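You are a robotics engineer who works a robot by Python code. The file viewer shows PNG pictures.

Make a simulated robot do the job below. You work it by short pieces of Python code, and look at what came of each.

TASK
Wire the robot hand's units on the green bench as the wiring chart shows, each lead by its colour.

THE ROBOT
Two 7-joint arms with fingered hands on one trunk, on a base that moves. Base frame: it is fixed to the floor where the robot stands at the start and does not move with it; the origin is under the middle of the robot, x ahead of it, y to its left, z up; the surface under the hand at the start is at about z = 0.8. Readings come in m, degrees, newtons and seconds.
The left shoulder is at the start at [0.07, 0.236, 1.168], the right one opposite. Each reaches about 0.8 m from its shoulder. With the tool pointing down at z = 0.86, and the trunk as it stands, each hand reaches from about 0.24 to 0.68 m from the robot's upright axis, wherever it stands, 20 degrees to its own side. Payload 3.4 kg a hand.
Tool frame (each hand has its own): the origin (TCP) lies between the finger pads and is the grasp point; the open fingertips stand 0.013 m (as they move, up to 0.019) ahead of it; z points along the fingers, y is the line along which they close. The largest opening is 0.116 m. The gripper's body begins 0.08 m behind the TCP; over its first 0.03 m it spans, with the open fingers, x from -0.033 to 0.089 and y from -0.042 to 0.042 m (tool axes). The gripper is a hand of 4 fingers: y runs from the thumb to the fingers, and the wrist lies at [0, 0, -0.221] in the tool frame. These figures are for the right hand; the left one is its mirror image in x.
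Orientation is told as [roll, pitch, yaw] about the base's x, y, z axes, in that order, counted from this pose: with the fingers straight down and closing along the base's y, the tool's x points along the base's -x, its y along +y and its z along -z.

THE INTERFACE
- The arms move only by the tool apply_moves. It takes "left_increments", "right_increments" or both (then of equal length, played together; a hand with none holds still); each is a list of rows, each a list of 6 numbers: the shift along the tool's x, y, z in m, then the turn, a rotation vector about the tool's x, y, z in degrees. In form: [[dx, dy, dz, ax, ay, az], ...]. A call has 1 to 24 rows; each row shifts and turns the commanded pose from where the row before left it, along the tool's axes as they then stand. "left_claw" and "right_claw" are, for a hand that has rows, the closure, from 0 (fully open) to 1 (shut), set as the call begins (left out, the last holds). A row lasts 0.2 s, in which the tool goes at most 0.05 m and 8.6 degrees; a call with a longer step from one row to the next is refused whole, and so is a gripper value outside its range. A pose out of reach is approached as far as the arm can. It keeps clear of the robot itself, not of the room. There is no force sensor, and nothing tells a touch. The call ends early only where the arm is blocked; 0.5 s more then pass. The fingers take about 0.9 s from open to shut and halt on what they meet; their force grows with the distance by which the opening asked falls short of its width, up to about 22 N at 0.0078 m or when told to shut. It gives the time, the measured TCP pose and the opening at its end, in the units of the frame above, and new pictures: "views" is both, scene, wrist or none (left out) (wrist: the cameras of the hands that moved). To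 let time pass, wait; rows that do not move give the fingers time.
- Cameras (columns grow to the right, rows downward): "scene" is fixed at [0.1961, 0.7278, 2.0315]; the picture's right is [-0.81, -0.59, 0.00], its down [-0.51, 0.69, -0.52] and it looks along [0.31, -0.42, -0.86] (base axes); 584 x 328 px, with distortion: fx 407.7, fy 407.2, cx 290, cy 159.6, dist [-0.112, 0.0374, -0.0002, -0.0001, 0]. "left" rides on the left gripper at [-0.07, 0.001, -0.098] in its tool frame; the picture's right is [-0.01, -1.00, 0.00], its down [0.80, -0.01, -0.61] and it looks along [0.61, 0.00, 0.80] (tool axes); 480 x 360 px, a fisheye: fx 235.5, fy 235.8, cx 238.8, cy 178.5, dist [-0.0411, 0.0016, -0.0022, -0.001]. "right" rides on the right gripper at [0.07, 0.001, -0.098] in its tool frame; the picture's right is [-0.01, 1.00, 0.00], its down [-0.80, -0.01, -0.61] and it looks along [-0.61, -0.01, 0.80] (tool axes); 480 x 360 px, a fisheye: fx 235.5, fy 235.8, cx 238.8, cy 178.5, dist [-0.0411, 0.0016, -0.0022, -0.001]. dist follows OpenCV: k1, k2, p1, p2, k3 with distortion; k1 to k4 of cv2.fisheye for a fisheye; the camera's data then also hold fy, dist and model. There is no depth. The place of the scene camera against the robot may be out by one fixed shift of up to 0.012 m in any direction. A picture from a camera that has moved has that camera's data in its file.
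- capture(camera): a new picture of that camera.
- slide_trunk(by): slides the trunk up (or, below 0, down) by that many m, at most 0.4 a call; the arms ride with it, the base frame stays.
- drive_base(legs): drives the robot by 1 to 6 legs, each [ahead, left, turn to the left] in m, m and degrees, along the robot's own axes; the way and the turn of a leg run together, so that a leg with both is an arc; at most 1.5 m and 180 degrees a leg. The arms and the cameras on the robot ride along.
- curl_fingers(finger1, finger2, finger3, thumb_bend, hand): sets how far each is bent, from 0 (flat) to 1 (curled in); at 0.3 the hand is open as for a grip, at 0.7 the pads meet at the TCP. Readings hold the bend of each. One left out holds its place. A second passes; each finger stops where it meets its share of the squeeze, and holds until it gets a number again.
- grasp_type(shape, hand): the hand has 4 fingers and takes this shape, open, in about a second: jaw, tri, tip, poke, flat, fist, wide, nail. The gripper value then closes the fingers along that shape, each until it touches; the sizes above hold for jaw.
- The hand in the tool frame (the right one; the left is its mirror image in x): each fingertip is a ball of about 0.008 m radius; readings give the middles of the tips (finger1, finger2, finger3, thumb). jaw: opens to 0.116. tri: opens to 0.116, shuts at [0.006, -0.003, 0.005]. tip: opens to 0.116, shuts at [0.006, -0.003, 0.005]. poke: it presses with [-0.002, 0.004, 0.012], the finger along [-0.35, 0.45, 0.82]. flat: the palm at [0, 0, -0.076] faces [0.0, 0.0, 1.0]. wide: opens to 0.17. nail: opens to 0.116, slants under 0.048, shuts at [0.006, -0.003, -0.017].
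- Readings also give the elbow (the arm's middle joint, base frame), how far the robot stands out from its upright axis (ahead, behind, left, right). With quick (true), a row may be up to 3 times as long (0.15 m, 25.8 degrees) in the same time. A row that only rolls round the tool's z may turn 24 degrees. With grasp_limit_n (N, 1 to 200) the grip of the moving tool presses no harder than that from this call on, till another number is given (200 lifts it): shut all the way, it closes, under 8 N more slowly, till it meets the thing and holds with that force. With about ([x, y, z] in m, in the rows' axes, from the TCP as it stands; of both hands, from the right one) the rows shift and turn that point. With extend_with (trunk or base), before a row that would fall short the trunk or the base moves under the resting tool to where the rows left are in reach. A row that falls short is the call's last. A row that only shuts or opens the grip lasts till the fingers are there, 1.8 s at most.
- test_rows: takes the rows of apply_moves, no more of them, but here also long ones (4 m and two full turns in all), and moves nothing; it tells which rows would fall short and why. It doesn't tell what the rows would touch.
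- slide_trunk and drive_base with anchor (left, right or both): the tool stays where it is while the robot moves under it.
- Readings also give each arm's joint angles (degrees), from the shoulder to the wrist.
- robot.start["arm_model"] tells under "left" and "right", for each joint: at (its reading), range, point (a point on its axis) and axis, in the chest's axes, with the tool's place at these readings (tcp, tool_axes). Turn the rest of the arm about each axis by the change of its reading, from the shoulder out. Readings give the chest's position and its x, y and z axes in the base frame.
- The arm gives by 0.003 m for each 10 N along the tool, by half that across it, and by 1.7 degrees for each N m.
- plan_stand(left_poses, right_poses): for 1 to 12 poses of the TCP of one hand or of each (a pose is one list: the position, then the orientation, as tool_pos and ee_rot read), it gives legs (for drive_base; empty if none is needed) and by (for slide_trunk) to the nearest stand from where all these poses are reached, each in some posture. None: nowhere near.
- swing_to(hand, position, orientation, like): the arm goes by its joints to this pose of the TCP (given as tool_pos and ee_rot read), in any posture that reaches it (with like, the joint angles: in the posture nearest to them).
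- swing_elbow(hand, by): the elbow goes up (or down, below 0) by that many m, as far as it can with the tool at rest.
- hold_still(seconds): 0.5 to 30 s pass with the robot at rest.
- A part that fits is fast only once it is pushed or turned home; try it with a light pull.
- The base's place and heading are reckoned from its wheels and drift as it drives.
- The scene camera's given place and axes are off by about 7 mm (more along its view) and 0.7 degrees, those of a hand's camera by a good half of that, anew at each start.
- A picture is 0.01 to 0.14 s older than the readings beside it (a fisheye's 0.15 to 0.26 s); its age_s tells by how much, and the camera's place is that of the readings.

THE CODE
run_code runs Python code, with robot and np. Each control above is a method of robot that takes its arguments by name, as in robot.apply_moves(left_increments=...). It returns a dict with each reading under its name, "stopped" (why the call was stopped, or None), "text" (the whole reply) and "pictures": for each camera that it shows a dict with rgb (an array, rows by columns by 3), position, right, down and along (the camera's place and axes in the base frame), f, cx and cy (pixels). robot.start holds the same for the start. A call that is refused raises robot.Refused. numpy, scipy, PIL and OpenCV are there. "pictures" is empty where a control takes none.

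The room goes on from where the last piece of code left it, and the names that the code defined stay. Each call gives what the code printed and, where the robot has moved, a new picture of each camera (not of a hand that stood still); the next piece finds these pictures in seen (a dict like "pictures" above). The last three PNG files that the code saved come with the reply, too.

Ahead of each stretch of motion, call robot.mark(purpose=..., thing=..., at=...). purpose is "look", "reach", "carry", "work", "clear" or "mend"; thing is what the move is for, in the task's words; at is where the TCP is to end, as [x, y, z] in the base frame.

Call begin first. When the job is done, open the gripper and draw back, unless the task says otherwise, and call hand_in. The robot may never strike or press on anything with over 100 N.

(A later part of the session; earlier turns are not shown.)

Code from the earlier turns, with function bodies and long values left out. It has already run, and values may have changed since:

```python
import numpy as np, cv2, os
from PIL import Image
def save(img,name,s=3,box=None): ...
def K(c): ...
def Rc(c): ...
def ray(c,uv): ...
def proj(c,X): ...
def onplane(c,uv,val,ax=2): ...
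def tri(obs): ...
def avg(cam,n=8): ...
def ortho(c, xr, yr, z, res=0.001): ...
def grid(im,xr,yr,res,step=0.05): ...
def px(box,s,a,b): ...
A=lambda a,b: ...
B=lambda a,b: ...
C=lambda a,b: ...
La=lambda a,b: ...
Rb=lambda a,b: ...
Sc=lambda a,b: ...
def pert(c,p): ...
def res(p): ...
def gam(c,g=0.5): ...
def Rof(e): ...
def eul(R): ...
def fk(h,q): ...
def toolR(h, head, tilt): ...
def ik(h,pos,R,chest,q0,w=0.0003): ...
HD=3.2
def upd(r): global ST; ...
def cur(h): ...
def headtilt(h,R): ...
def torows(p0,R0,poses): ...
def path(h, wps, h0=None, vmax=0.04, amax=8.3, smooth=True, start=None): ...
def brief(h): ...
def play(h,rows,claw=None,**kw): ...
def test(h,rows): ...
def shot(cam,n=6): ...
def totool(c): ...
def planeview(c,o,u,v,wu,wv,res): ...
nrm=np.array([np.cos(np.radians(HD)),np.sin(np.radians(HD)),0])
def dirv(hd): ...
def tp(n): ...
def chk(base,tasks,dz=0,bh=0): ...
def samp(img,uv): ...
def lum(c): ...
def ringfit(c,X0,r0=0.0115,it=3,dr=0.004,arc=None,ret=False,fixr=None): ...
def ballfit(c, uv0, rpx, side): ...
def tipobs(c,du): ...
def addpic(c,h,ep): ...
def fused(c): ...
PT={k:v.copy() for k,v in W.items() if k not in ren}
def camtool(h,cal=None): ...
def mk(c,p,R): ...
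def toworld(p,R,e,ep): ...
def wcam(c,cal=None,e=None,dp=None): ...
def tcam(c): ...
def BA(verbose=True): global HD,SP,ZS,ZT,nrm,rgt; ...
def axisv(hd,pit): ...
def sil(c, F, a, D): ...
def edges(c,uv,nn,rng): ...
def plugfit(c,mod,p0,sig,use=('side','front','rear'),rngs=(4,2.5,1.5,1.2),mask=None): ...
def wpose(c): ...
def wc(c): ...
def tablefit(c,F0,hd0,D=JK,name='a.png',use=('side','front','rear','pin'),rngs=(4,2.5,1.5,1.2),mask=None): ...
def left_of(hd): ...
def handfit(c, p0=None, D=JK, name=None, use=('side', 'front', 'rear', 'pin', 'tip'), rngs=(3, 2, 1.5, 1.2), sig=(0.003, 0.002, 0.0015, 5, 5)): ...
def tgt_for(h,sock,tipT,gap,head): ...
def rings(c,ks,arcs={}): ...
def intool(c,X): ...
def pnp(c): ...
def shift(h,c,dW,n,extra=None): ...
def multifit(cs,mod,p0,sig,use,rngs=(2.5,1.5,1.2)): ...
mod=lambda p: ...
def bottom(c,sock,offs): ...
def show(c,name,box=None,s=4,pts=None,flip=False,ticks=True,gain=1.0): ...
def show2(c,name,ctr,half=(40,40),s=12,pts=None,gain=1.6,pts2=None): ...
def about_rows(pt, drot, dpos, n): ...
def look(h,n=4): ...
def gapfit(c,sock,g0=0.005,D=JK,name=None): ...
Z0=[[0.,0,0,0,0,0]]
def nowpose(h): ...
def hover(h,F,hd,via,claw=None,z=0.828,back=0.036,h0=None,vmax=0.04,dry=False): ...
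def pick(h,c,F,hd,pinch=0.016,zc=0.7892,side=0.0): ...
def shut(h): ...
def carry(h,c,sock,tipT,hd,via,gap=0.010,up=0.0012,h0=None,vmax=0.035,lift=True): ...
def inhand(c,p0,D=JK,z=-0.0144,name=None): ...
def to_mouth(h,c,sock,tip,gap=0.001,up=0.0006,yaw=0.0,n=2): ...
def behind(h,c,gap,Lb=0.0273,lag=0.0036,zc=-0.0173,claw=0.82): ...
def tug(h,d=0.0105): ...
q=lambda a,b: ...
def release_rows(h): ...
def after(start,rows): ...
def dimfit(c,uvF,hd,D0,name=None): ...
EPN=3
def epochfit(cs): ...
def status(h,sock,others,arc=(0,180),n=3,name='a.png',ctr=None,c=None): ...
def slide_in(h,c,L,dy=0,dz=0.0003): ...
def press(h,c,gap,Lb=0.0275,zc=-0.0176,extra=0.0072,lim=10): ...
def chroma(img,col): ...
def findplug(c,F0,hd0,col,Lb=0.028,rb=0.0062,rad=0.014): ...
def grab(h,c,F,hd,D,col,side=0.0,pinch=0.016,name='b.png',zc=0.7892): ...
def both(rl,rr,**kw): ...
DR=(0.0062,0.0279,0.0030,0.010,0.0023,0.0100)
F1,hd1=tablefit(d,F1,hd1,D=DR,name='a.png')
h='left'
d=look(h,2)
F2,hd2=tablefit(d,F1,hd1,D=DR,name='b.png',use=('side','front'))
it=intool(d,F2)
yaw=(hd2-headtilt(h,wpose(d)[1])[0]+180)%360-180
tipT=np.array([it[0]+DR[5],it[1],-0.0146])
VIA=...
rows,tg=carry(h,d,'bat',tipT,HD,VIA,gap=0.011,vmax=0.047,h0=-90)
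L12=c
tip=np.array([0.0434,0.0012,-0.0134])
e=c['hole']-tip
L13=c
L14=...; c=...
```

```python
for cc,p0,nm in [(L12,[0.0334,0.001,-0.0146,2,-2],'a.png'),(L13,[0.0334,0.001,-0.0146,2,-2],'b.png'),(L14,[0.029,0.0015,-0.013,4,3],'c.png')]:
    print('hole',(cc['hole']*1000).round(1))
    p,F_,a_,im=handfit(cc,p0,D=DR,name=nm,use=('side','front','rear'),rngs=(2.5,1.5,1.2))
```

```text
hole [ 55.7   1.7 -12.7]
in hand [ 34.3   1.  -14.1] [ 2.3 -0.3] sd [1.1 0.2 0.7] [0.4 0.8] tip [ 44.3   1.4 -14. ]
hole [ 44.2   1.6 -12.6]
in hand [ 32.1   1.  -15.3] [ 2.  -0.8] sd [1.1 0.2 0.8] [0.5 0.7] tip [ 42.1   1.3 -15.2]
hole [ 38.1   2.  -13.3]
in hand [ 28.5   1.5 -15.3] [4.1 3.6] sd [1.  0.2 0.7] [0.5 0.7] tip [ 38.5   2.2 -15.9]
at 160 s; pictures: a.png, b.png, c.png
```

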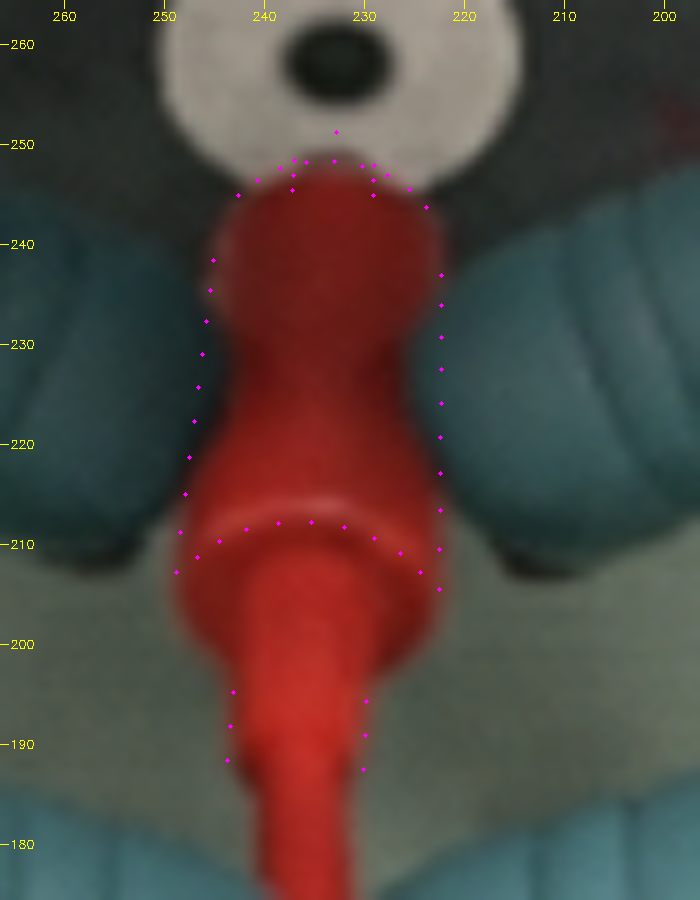

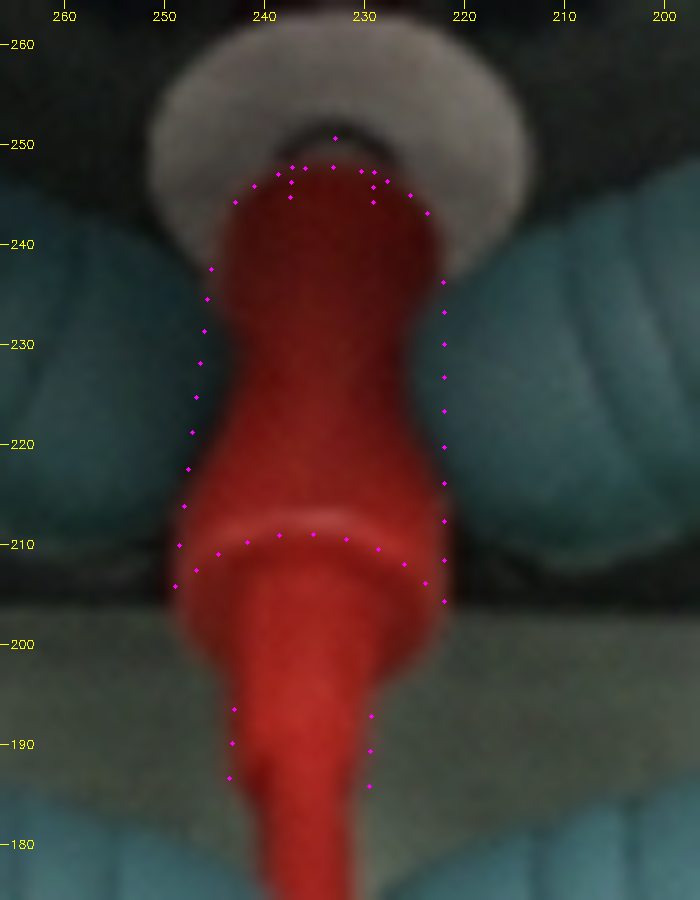

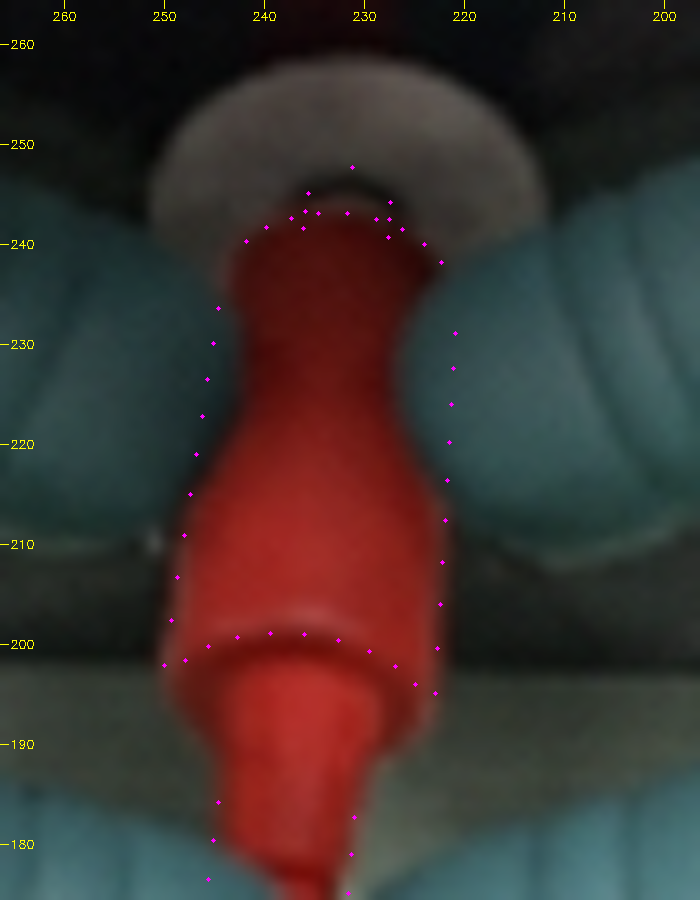

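```python
play(h,[[0.0015,0.0012,-0.0012,0,0,0],[0.005,0.0002,0,0,0,0]],claw=1.0,grasp_limit_n=16)
play(h,Z0,claw=1.0,grasp_limit_n=5)
c=look(h,1); rings(c,['bat','touch'],{'bat':(25,155)}); pnp(c); c['hole']=intool(c,PT['bat']); print('hole',(c['hole']*1000).round(1),(c['tips']*1000).round(1).tolist())
show2(c,'a.png',(233,218),(35,45),11,gain=2.2,pts=[c['obs']['bat']]); L15=c
```

```text
left pos [0.7003 0.44   0.827 ] head/tilt [3.  0.1] rot [-0.2, 0.1, -177.0] w 0.0019 q [83.8, 58.0, -104.7, 59.8, 97.3, -70.9, -85.8] elbow [0.4085, 0.4172, 1.1425] t 160.8 stopped None
left pos [0.7004 0.44   0.827 ] head/tilt [3.  0.1] rot [-0.2, 0.1, -177.0] w 0.0019 q [83.8, 58.0, -104.7, 59.8, 97.3, -70.9, -85.8] elbow [0.4085, 0.4172, 1.1425] t 161.0 stopped None
  bat [234.4 232.1] 10.93 [ 0.  -0.2 -0. ] 0.08 19
  touch [ 52.6 216. ] 11.24 [ 0.  -0.6 -0.7] 0.08 88
pnp [0.1 0.1 0.1] [-0.08 -0.01  0.07] 0.8
hole [ 30.9   0.6 -11.6] [[-19.1, 7.8, -17.8], [19.2, 10.2, -18.6], [19.5, -9.7, -18.8], [-19.5, -6.2, -17.8]]
at 161 s; pictures: scene, left, a.png
```

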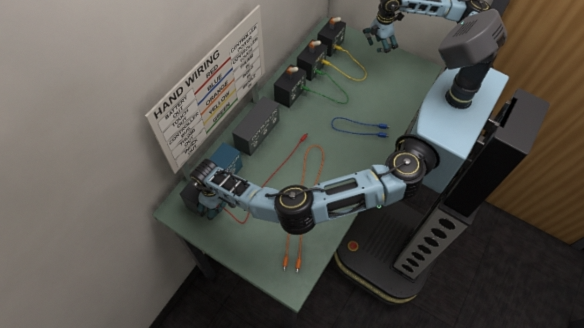

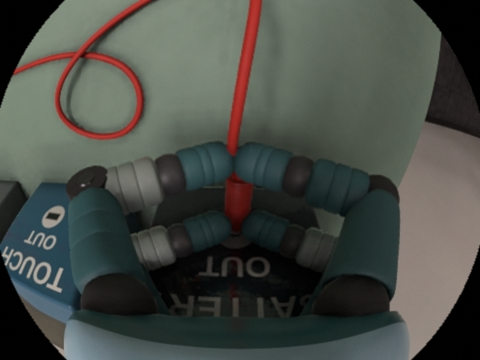

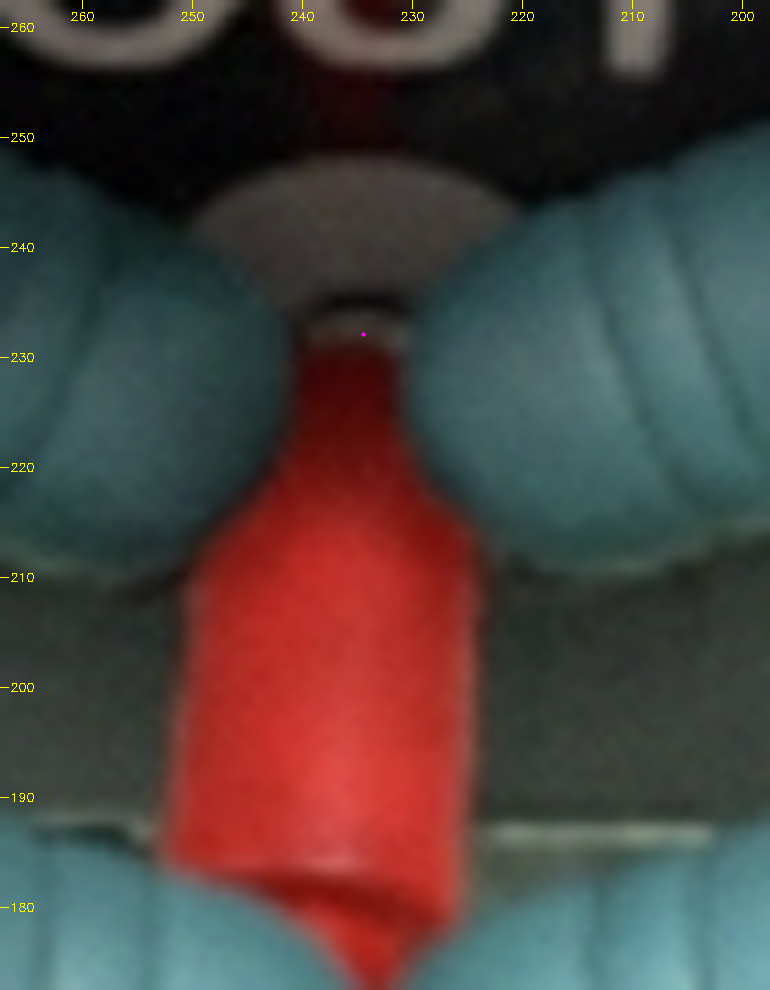

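```python
robot.mark(purpose='mend',thing="red plug that slid in the pinch: lay it down before BATTERY OUT",at=[0.674,0.439,0.798])
play(h,[[-0.008,0,0.001,0,0,0],[-0.009,0,0.007,0,0,0],[-0.008,0,0.010,0,0,0],[-0.003,0,0.008,0,0,0],[0,0,0.004,0,0,0]]+Z0,claw=1.0,grasp_limit_n=2)
c=look(h,2); print((c['tips']*1000).round(1).tolist(),wpose(c)[0].round(4))
show2(c,'a.png',(233,205),(45,55),9,gain=1.8); L16=c
```

```text
left pos [0.6746 0.4374 0.7974] head/tilt [2.9 0.1] rot [-0.2, 0.1, -177.1] w 0.0021 q [80.7, 62.4, -105.3, 67.0, 95.3, -66.5, -83.0] elbow [0.3935, 0.4306, 1.1363] t 162.4 stopped None
[[-19.1, 7.8, -17.8], [18.7, 10.6, -18.7], [19.5, -9.7, -18.8], [-19.0, -6.9, -17.4]] [0.671  0.4409 0.7981]
at 162 s; pictures: scene, left, a.png
```

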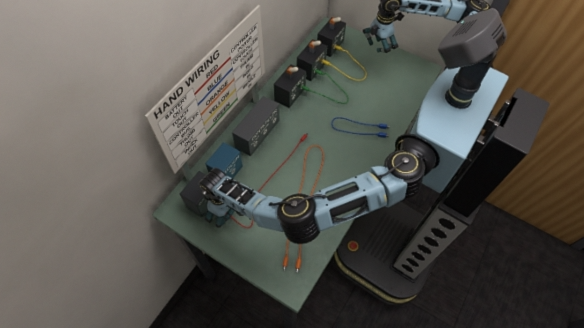

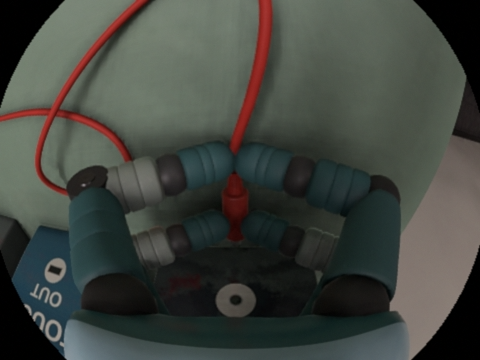

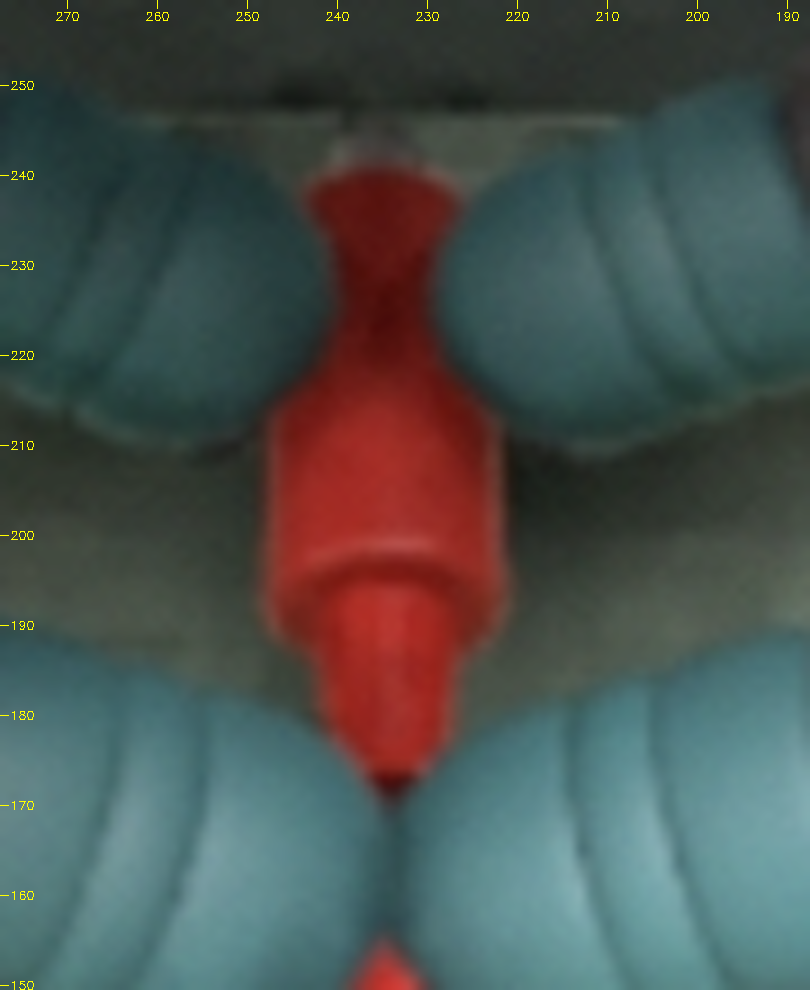

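```python
robot.mark(purpose='mend',thing="red plug: fresh grip on the bench",at=[0.671,0.438,0.79])
play(h,Z0*2+[[-0.002,0,0.005,0,0,0],[-0.001,0,0.003,0,0,0]]+Z0,claw=0.80)
d=look(h,3); print((d['tips']*1000).round(1).tolist(),wpose(d)[0].round(4))
rings(d,['bat','touch']); pnp(d)
F0=wpose(d)[0]+0.033*nrm
F1,hd1=findplug(d,F0,HD,'red',Lb=DR[1],rb=DR[0],rad=0.012)
F1,hd1=tablefit(d,F1,hd1,D=DR,name='a.png'); it=intool(d,F1); print('before shut',(it*1000).round(1)); L17=d
```

```text
left pos [0.673  0.4366 0.7905] head/tilt [2.9 0.1] rot [-0.3, 0.1, -177.1] w 0.0234 q [79.9, 62.4, -105.3, 67.1, 95.1, -65.6, -82.8] elbow [0.3899, 0.4309, 1.1351] t 164.2 stopped None
[[-18.0, 18.8, -18.2], [19.7, 19.5, -18.0], [18.4, -20.1, -18.0], [-18.8, -18.7, -18.1]] [0.6693 0.44   0.7909]
  bat [235.4 309.8] 11.23 [ 0.1 -1.7 -1. ] 0.02 49
  touch [ 53.  277.4] 11.21 [ 0.1 -2.6 -1.5] 0.08 82
pnp [0.6 1.5 0.7] [-0.11 -0.01  0.1 ] 4.1
found 2049 [0.7075 0.4464 0.8068] 4.898202801252662
plug [0.7027 0.4465 5.4542] [1.000e-04 1.000e-04 4.132e-01]
before shut [ 33.   -3.2 -15.1]
at 164 s; pictures: scene, left, a.png
```

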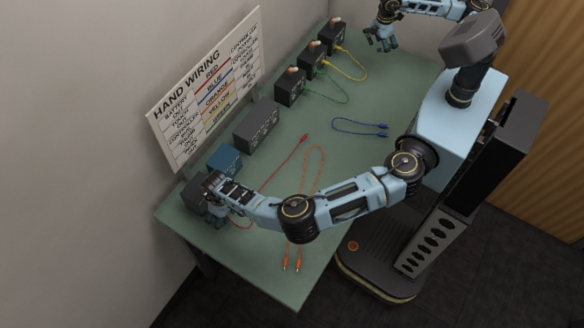

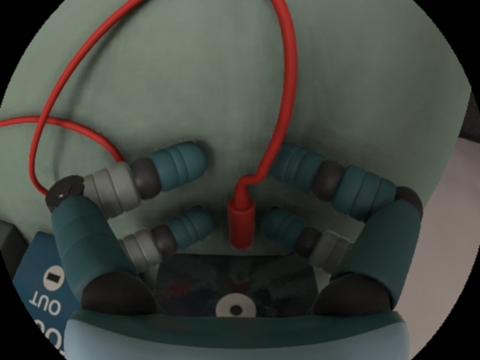

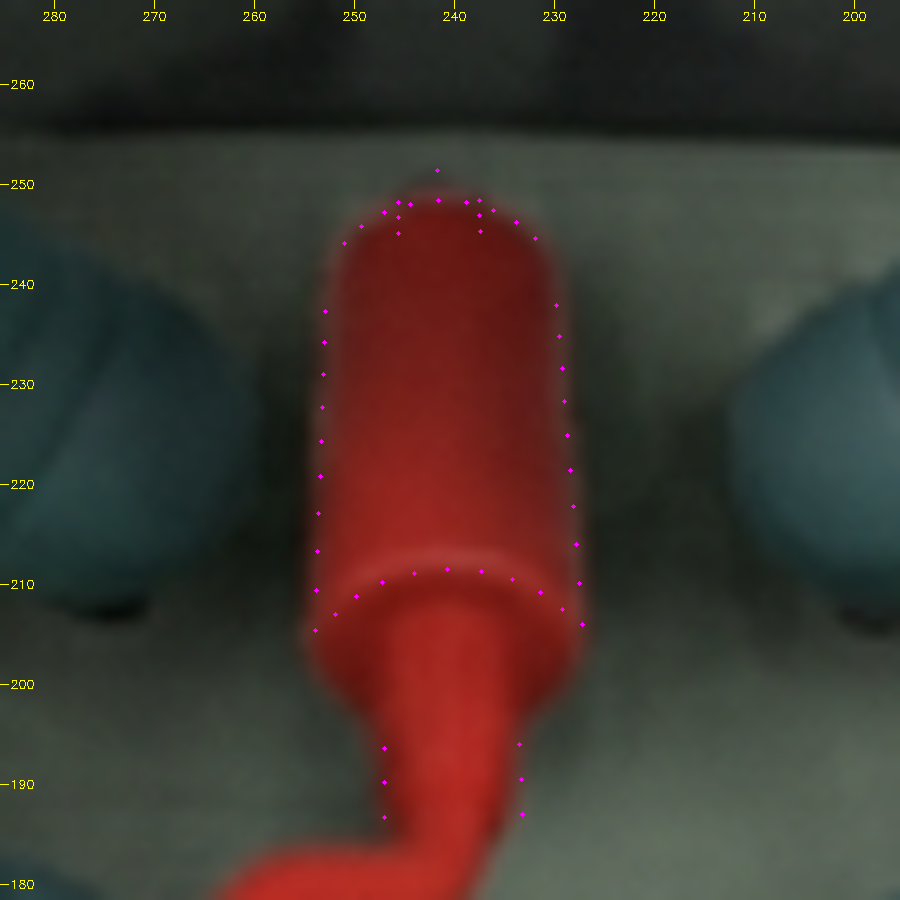

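```python
play(h,[[-0.002,-0.0018,-0.004,0,0,0],[-0.0015,-0.0012,0,0,0,0],[0,0,0.004,0,0,0]])
play(h,[[0,0,-0.0005,0,0,0]]+Z0*3,claw=1.0,grasp_limit_n=5)
d=look(h,3); print((d['tips']*1000).round(1).tolist(),wpose(d)[0].round(4))
rings(d,['bat','touch']); pnp(d)
F2,hd2=findplug(d,F1,HD,'red',Lb=DR[1],rb=DR[0],rad=0.008)
F2,hd2=tablefit(d,F2-0.004*nrm,hd2,D=DR,name='a.png',use=('side','front','rear')); it=intool(d,F2); print('held',(it*1000).round(1),hd2-headtilt(h,wpose(d)[1])[0]); L18=d
```

```text
left pos [0.6685 0.4402 0.7927] head/tilt [2.8 0.2] rot [0.0, 0.2, -177.2] w 0.0233 q [79.8, 63.4, -105.1, 67.9, 95.0, -65.6, -82.9] elbow [0.386, 0.4305, 1.1383] t 165.3 stopped None
left pos [0.6683 0.4402 0.7907] head/tilt [2.8 0. ] rot [-0.1, 0.0, -177.2] w 0.0 q [79.8, 63.3, -105.1, 67.6, 95.1, -65.9, -83.1] elbow [0.3883, 0.4301, 1.1374] t 166.7 stopped None
[[-18.4, 7.1, -16.3], [18.6, 14.6, -17.1], [19.0, -13.2, -17.1], [-18.9, -3.7, -15.9]] [0.6647 0.4437 0.7918]
  bat [230.7 311.4] 11.24 [ 0.  -0.4 -0.8] 0.02 52
  touch [ 54.4 279.1] 11.19 [ 0.  -0.9 -1.3] 0.08 84
pnp [0.4 0.2 0.7] [-0.08 -0.02  0.05] 1.3
found 2104 [0.7074 0.4475 0.8068] 8.898202801252662
plug [0.7028 0.4476 9.5488] [1.000e-04 2.000e-04 4.846e-01]
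held [ 37.8  -1.5 -14.4] 6.355091600001794
at 167 s; pictures: scene, left, a.png
```

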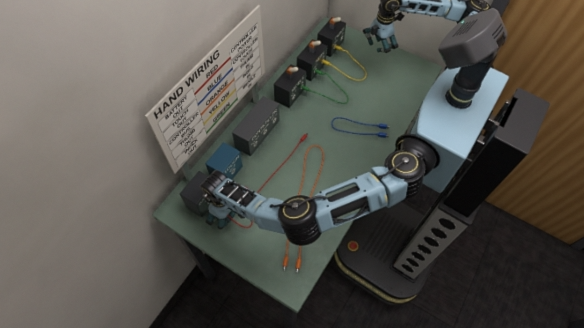

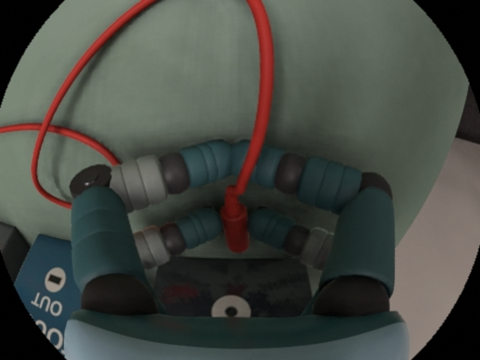

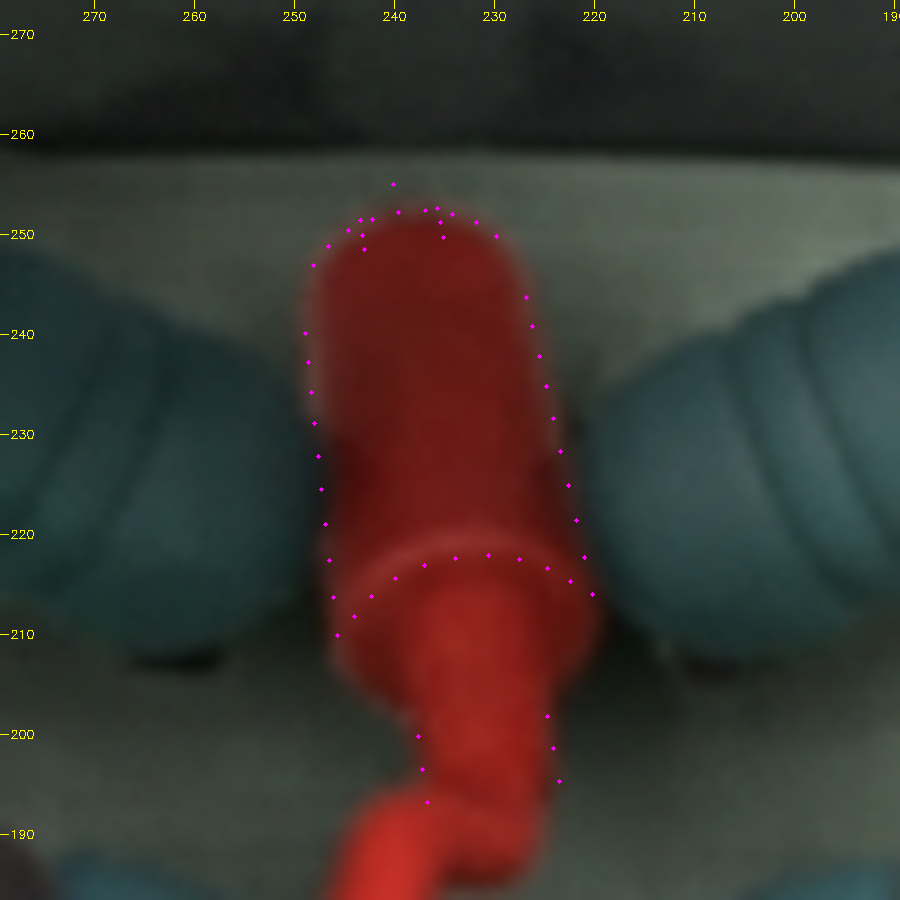

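```python
print(robot.hold_still.__doc__)
r=play(h,Z0*2,claw=1.0,grasp_limit_n=7); print(r['text'])
d=look(h,3); print((d['tips']*1000).round(1).tolist(),wpose(d)[0].round(4))
rings(d,['bat','touch']); pnp(d)
F2,hd2=tablefit(d,F2,hd2,D=DR,name='a.png',use=('side','front','rear')); it=intool(d,F2); print('held',(it*1000).round(1),hd2-headtilt(h,wpose(d)[1])[0]); L19=d
show2(d,'b.png',(240,190),(70,80),6,gain=1.6)
```

```text
None
left pos [0.6678 0.4407 0.7906] head/tilt [ 2.8 -0.1] rot [-0.1, -0.1, -177.2] w 0.0 q [79.7, 63.2, -105.1, 67.6, 95.1, -65.8, -83.1] elbow [0.3893, 0.4298, 1.1336] t 167.7 stopped None
clock: 167.7
left_tool_pos: [0.6678, 0.4407, 0.7906]
left_ee_rot: [-0.1, -0.1, -177.2]
left_grip_width: 0.0
left_shape: nail
left_bend: [0.76, 0.72, 0.73, 0.58]
left_fingertips: [[-0.0193, 0.0071, -0.0164], [0.0193, 0.0131, -0.0178], [0.0184, -0.0111, -0.0179], [-0.0185, -0.0041, -0.0161]]
left_joint angles: [79.7, 63.2, -105.1, 67.6, 95.1, -65.8, -83.1]
left_elbow: [0.3893, 0.4298, 1.1336]
right_tool_pos: [0.5776, -0.3629, 0.9582]
right_ee_rot: [-0.2, -0.3, 69.4]
right_grip_width: 0.0255
right_shape: nail
right_bend: [0.66, 0.66, 0.65, 0.48]
right_fingertips: [[0.019, 0.0207, -0.0167], [-0.019, 0.0211, -0.0166], [-0.019, -0.0205, -0.0175], [0.0189, -0.0206, -0.0172]]
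right_joint angles: [53.2, 74.8, -47.3, 118.4, -95.0, 99.9, 60.2]
right_elbow: [0.3235, -0.532, 1.1292]
left joints allow a turn about the tool's z of: [90.0, -250.0]
trunk travel left (down, up): [-0.675, 0.265]
robot x, y, heading: [0.1726, -0.0361, -0.6]
stands out: [0.534, 0.263, 0.546, 0.566]
chest position: [0.1731, -0.0372, 1.1696]
chest axes: [[1.0, -0.0035, -0.0016], [0.0035, 1.0, 0.0005], [0.0016, -0.0005, 1.0]]
[[-19.3, 7.1, -16.4], [19.3, 13.1, -17.8], [18.4, -11.1, -17.9], [-18.5, -4.1, -16.1]] [0.6648 0.4444 0.7916]
  bat [230.7 313.3] 11.22 [-0.   0.5  0.3] 0.02 47
  touch [ 53.9 280.4] 11.18 [-0.   0.   0.1] 0.09 86
pnp [ 0.3 -0.5 -0.3] [-0.03  0.01  0.02] 0.7
plug [0.7024 0.4467 6.9722] [1.000e-04 2.000e-04 5.432e-01]
held [ 37.4  -0.7 -15.6] 3.778665002756169
at 168 s; pictures: scene, a.png, b.png
```

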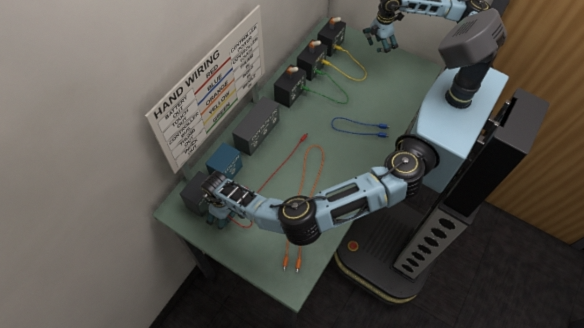

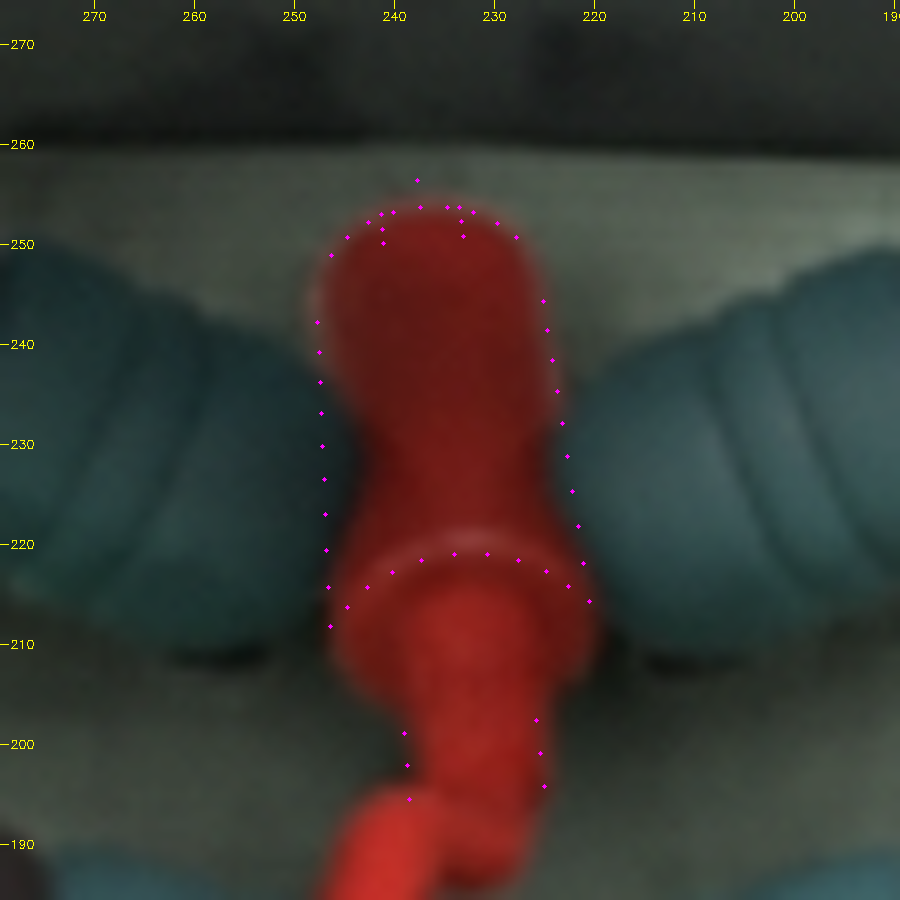

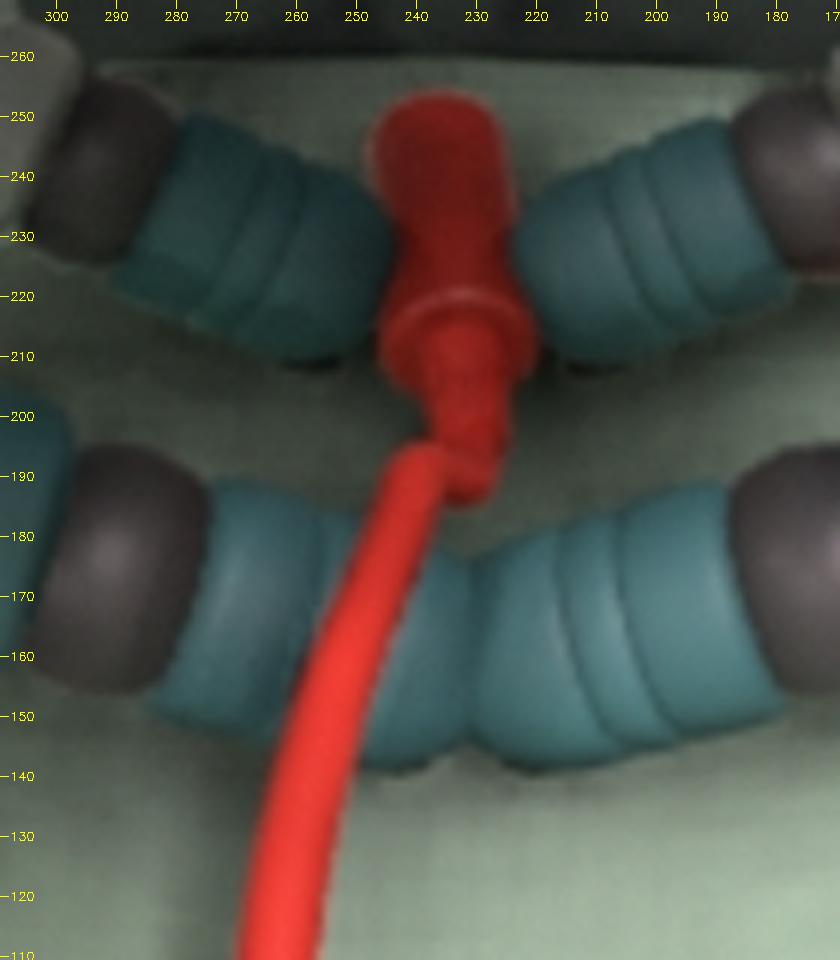

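```python
robot.mark(purpose='carry',thing="red lead's first plug to BATTERY OUT",at=[0.676,0.44,0.824])
p19,_,_,_=handfit(L19,[0.0374,-0.0007,-0.0156,-3.8,0],D=DR,use=('side','front','rear'),rngs=(2.5,1.5,1.2),sig=(1e-5,.002,.003,5,10))
tipT=np.array([0.0374+0.009,-0.0013,-0.0152]); hh=HD-3.0
tg=tgt_for(h,'bat',tipT,0.008,hh)+[0,0,0.0005]; pw,Rw=wpose(L19)
rows=[[0,0,-0.009,0,0,0]]+path(h,[(tg-0.004*nrm+[0,0,-0.001],hh,0)],start=(pw+[0,0,0.0075],Rw),vmax=0.014)+path(h,[(tg,hh,0)],start=(tg-0.004*nrm+[0,0,-0.001],toolR(h,hh,0)))+Z0
print(len(rows)); play(h,rows,claw=1.0,grasp_limit_n=4)
c=look(h,2); rings(c,['bat','touch'],{'bat':(0,180)}); pnp(c); c['hole']=intool(c,PT['bat']); print('hole',(c['hole']*1000).round(1),(c['tips']*1000).round(1).tolist())
p,F_,a_,im=handfit(c,p19,D=DR,use=('side','front','rear'),rngs=(4,2.5,1.5,1.2),sig=(1e-5,.002,.003,5,10),name='a.png'); L20=c
show2(c,'b.png',(233,240),(32,40),12,gain=2.0)
```

```text
in hand [ 37.4  -0.6 -15.1] [-3.9 -3.3] sd [0.  0.1 0.1] [0.4 0.3] tip [ 47.4  -1.3 -14.5]
5
left pos [0.6765 0.4397 0.8224] head/tilt [-0.7 -0.1] rot [0.0, -0.1, 179.3] w 0.0 q [83.6, 63.8, -104.9, 68.5, 95.0, -69.8, -86.3] elbow [0.3879, 0.4334, 1.1498] t 169.1 stopped None
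  bat [237.3 265.1] 11.02 [ 0.  -0.8  1.9] 0.01 68
  touch [ 71.2 251.3] 11.23 [-0.   0.2  1.2] 0.06 49
pnp [-1.   0.7 -1. ] [-0.08  0.02  0.04] 3.6
hole [ 56.   -1.3 -17.5] [[-19.1, 7.6, -15.8], [19.3, 13.1, -17.8], [19.1, -11.6, -18.1], [-18.3, -3.9, -16.2]]
in hand [ 37.4  -0.4 -14.6] [-3.2 -3.5] sd [0.  0.1 0.2] [0.4 0.4] tip [ 47.4  -1.  -14. ]
at 169 s; pictures: scene, left, a.png, b.png
```

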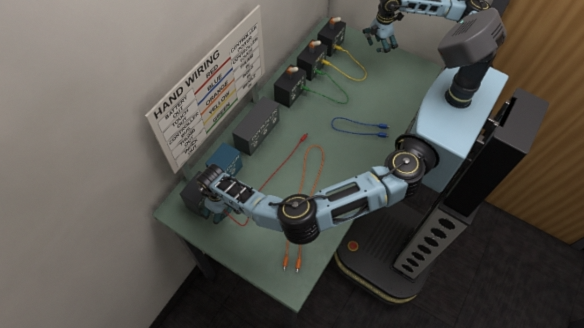

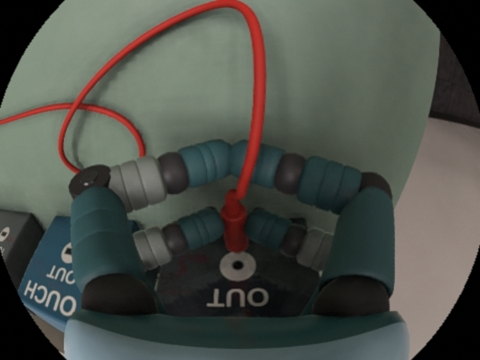

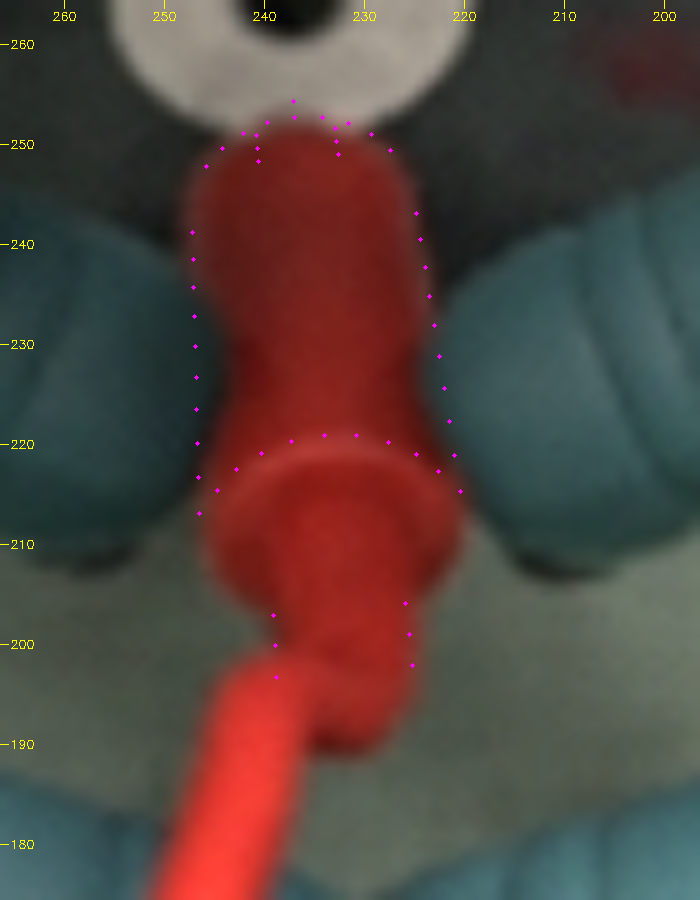

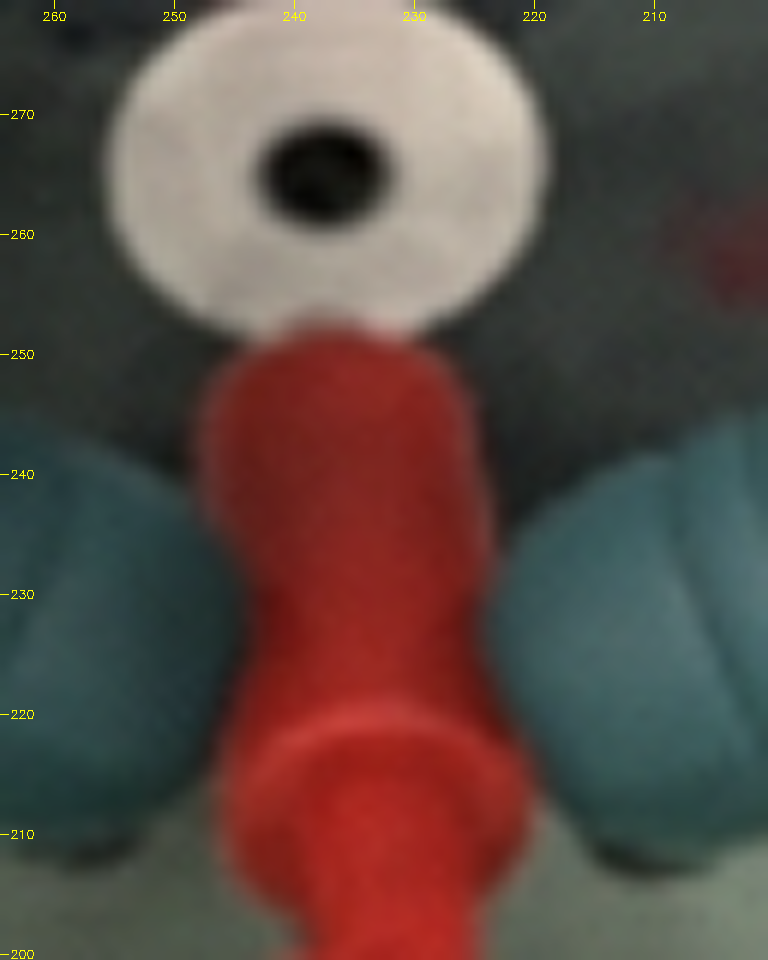

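```python
robot.mark(purpose='work',thing="red plug into BATTERY OUT",at=[0.693,0.44,0.825])
tip=np.array([0.0464,-0.0010,-0.0143])
play(h,to_mouth(h,c,'bat',tip,gap=0.0015,up=0.0005,yaw=0),claw=1.0,grasp_limit_n=4)
c=look(h,1); rings(c,['bat','touch'],{'bat':(10,170)}); pnp(c); c['hole']=intool(c,PT['bat']); e=c['hole']-tip; print('err',(e*1000).round(1),(c['tips']*1000).round(1).tolist())
show2(c,'a.png',(235,232),(32,40),12,gain=2.0,pts=[c['obs']['bat']]); L21=c
```

```text
to mouth [ 8.1 -0.2 -3.6]
left pos [0.6843 0.4405 0.8261] head/tilt [-0.7 -0.1] rot [0.0, -0.1, 179.3] w 0.0 q [83.7, 62.2, -104.4, 66.0, 95.5, -70.6, -87.2] elbow [0.3928, 0.4272, 1.1485] t 169.8 stopped None
  bat [236.5 253.7] 10.98 [ 0.  -0.6  2.3] 0.01 53
  touch [ 68.4 242.1] 10.9 [-0.  1.  2.] 0.13 56
pnp [-1.3  0.6 -1.2] [-0.03  0.02  0.  ] 4.2
err [2.5 0.2 0.7] [[-19.1, 7.6, -15.8], [19.3, 13.1, -17.8], [19.1, -11.6, -18.1], [-19.0, -3.3, -15.9]]
at 170 s; pictures: scene, left, a.png
```

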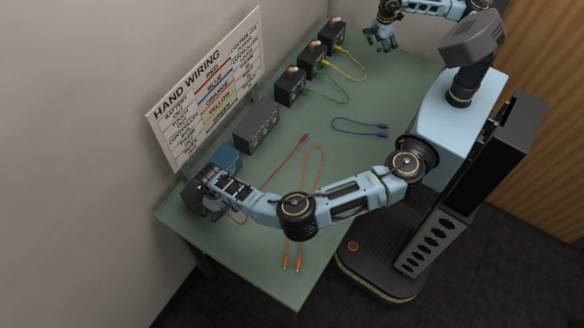

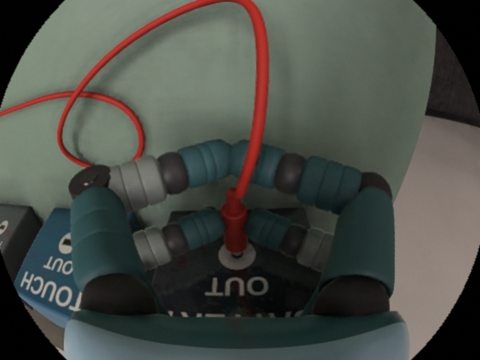

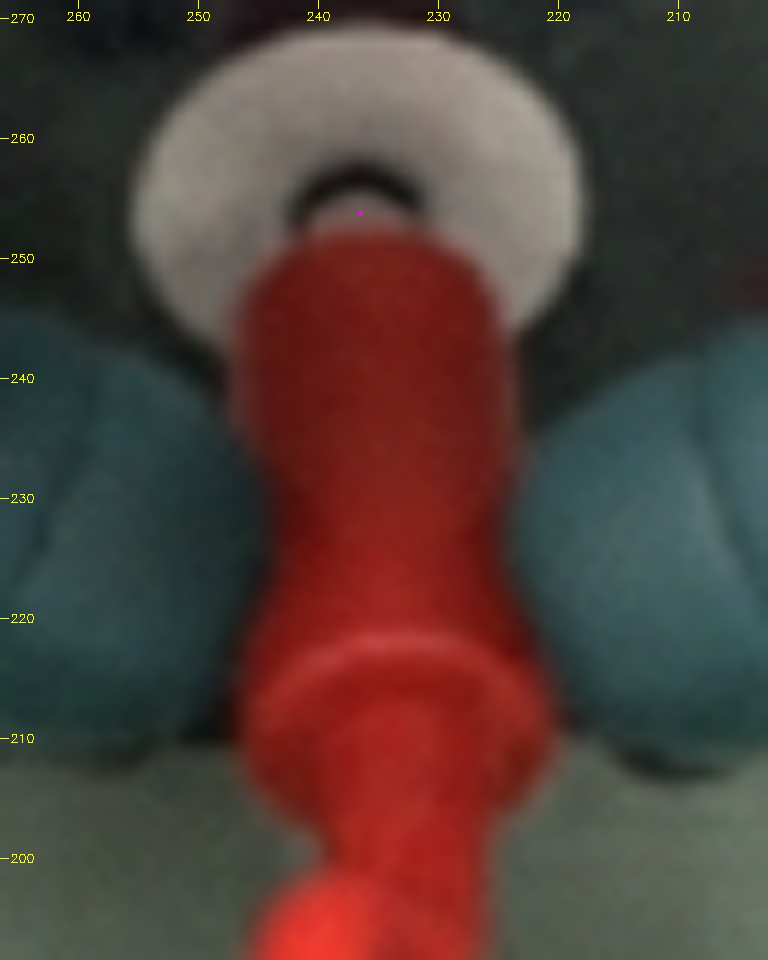

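```python
nT=wpose(c)[1].T@nrm
fw=lambda L,dy=0,dz=0:[float(nT[0]*L),float(nT[1]*L+dy),float(dz),0,0,0]
play(h,[fw(0.0045,0.0002,-0.0004)],claw=1.0,grasp_limit_n=4)
L22=shot(h,1)
play(h,[fw(0.004),fw(0.004),fw(0.003)],claw=1.0,grasp_limit_n=20)
play(h,Z0,claw=1.0,grasp_limit_n=4)
c=look(h,2); rings(c,['bat','touch'],{'bat':(25,155)}); pnp(c); c['hole']=intool(c,PT['bat']); print('hole',(c['hole']*1000).round(1),(c['tips']*1000).round(1).tolist())
show2(c,'a.png',(235,225),(35,45),11,gain=2.2,pts=[c['obs']['bat']]); L23=c
show2(L22,'b.png',(235,225),(35,45),11,gain=2.2)
```

```text
left pos [0.6887 0.4397 0.8271] head/tilt [-0.6  0. ] rot [0.0, 0.0, 179.4] w 0.0 q [83.5, 61.1, -104.1, 64.4, 95.8, -70.8, -87.7] elbow [0.3997, 0.4265, 1.143] t 170.3 stopped None
left pos [0.698  0.4397 0.8266] head/tilt [-0.7 -0.1] rot [-0.1, -0.1, 179.3] w 0.0 q [82.9, 58.5, -103.5, 60.4, 96.6, -71.1, -89.2] elbow [0.4094, 0.4153, 1.1436] t 171.5 stopped None
left pos [0.6982 0.4398 0.8264] head/tilt [-0.7 -0. ] rot [-0.1, 0.0, 179.3] w 0.0 q [82.9, 58.5, -103.5, 60.3, 96.6, -71.1, -89.2] elbow [0.4094, 0.4153, 1.1436] t 171.8 stopped None
  bat [236.5 234.8] 10.96 [ 0.  -0.4 -0.4] 0.02 22
  touch [ 60. 226.] 11.22 [ 0.1 -1.3 -1.3] 0.09 77
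pnp [0.3 0.3 0.3] [-0.11 -0.01  0.1 ] 1.8
hole [ 33.3  -0.6 -11.6] [[-19.1, 7.6, -15.8], [19.2, 11.5, -19.1], [18.5, -11.0, -19.3], [-19.0, -3.3, -15.9]]
at 172 s; pictures: scene, left, a.png, b.png
```

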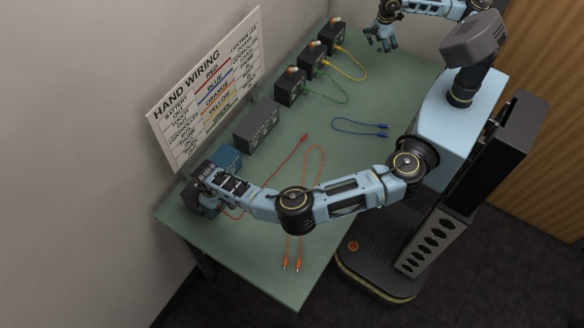

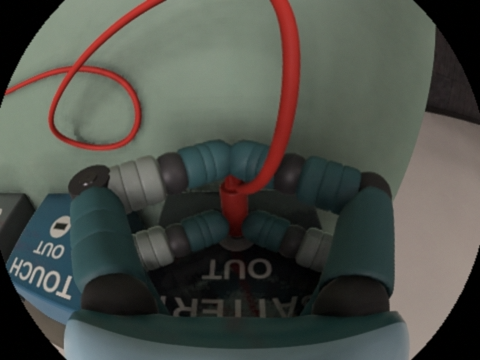

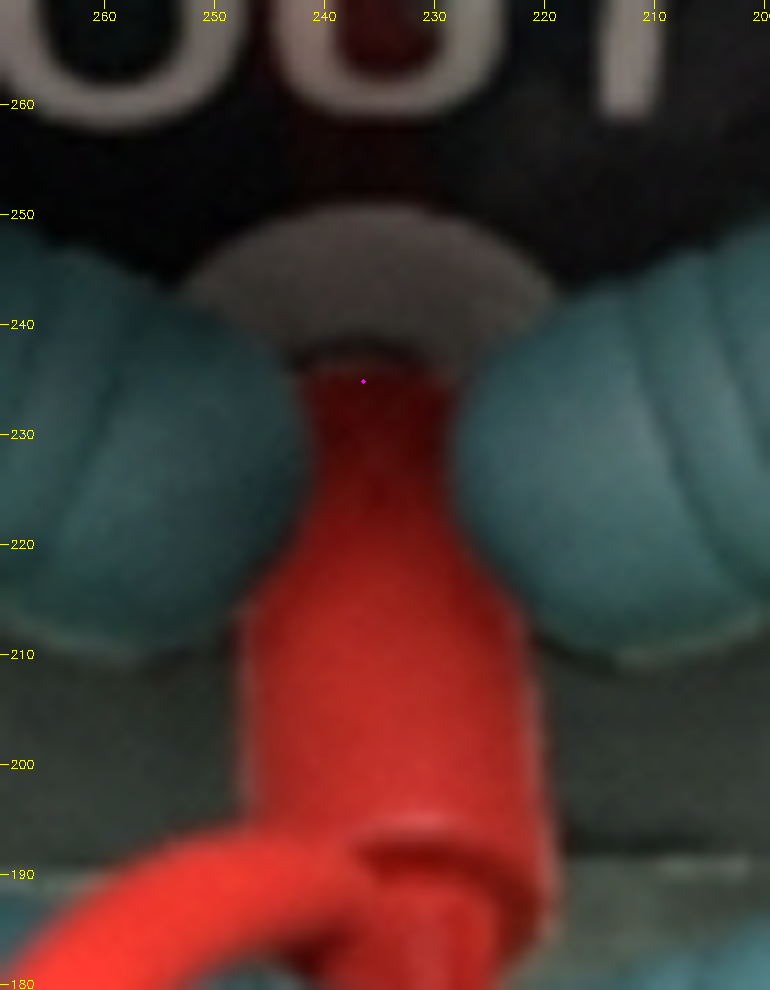

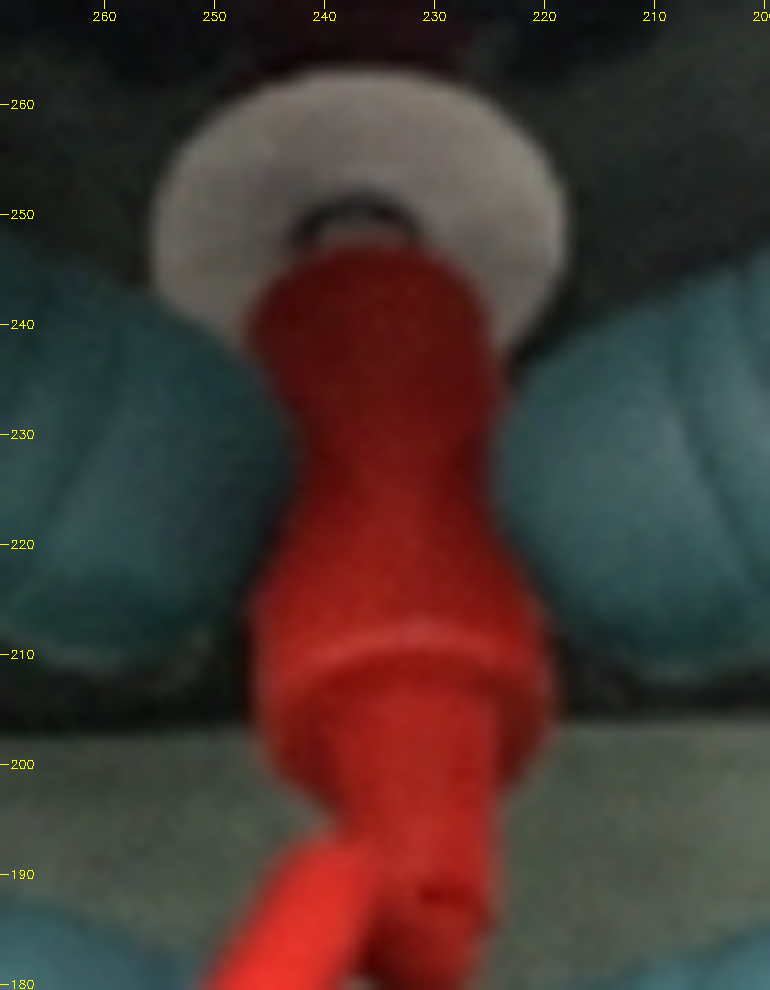

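```python
def prof(c,u0,u1,v0,v1):
    im=c['rgb'].astype(float)[v0:v1,u0:u1].mean(1); return im
L22['hand']='left';L22['ep']=EPN;L22['obs']={}
rings(L22,['bat','touch'],{'bat':(20,160)}); pnp(L22); L22['hole']=intool(L22,PT['bat'])
ims=[]
for nm,cc in [('L13',L13),('L14',L14),('L15',L15),('L21',L21),('L22',L22),('L23',L23)]:
    u,v=cc['obs']['bat']; s=16
    M=np.array([[-1/s,0,u+14],[0,-1/s,v+10]],float)
    im=cv2.warpAffine(cc['rgb'],M,(28*s,22*s),flags=cv2.INTER_CUBIC|cv2.WARP_INVERSE_MAP).astype(float)
    g=170/np.percentile(im[...,1],90); im=np.clip(im*g,0,255).astype(np.uint8)
    cv2.circle(im,(14*s,10*s),2,(255,0,255),-1); cv2.putText(im,nm,(5,20),0,.7,(255,255,0),2); ims.append(im)
    print(nm,(cc['hole']*1000).round(1),np.round(cc['obs']['bat'],1))
Image.fromarray(np.vstack([np.hstack(ims[:3]),np.hstack(ims[3:])])).save('a.png')
show2(L23,'b.png',(240,190),(70,80),6,gain=1.8)
```

```text
bat [237.  247.4] 10.93 [ 0.  -0.4  2.3] 0.0 41
  touch [ 66.8 237. ] 10.94 [-0.1  1.6  2.2] 0.09 52
pnp [-1.5  0.4 -1.1] [-0.03  0.01 -0.03] 4.2
L13 [ 44.2   1.6 -12.6] [232.6 247.7]
L14 [ 38.1   2.  -13.3] [231.8 242.2]
L15 [ 30.9   0.6 -11.6] [234.4 232.1]
L21 [ 48.9  -0.8 -13.6] [236.5 253.7]
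L22 [ 44.6  -1.  -12.1] [237.  247.4]
L23 [ 33.3  -0.6 -11.6] [236.5 234.8]
at 172 s; pictures: a.png, b.png
```

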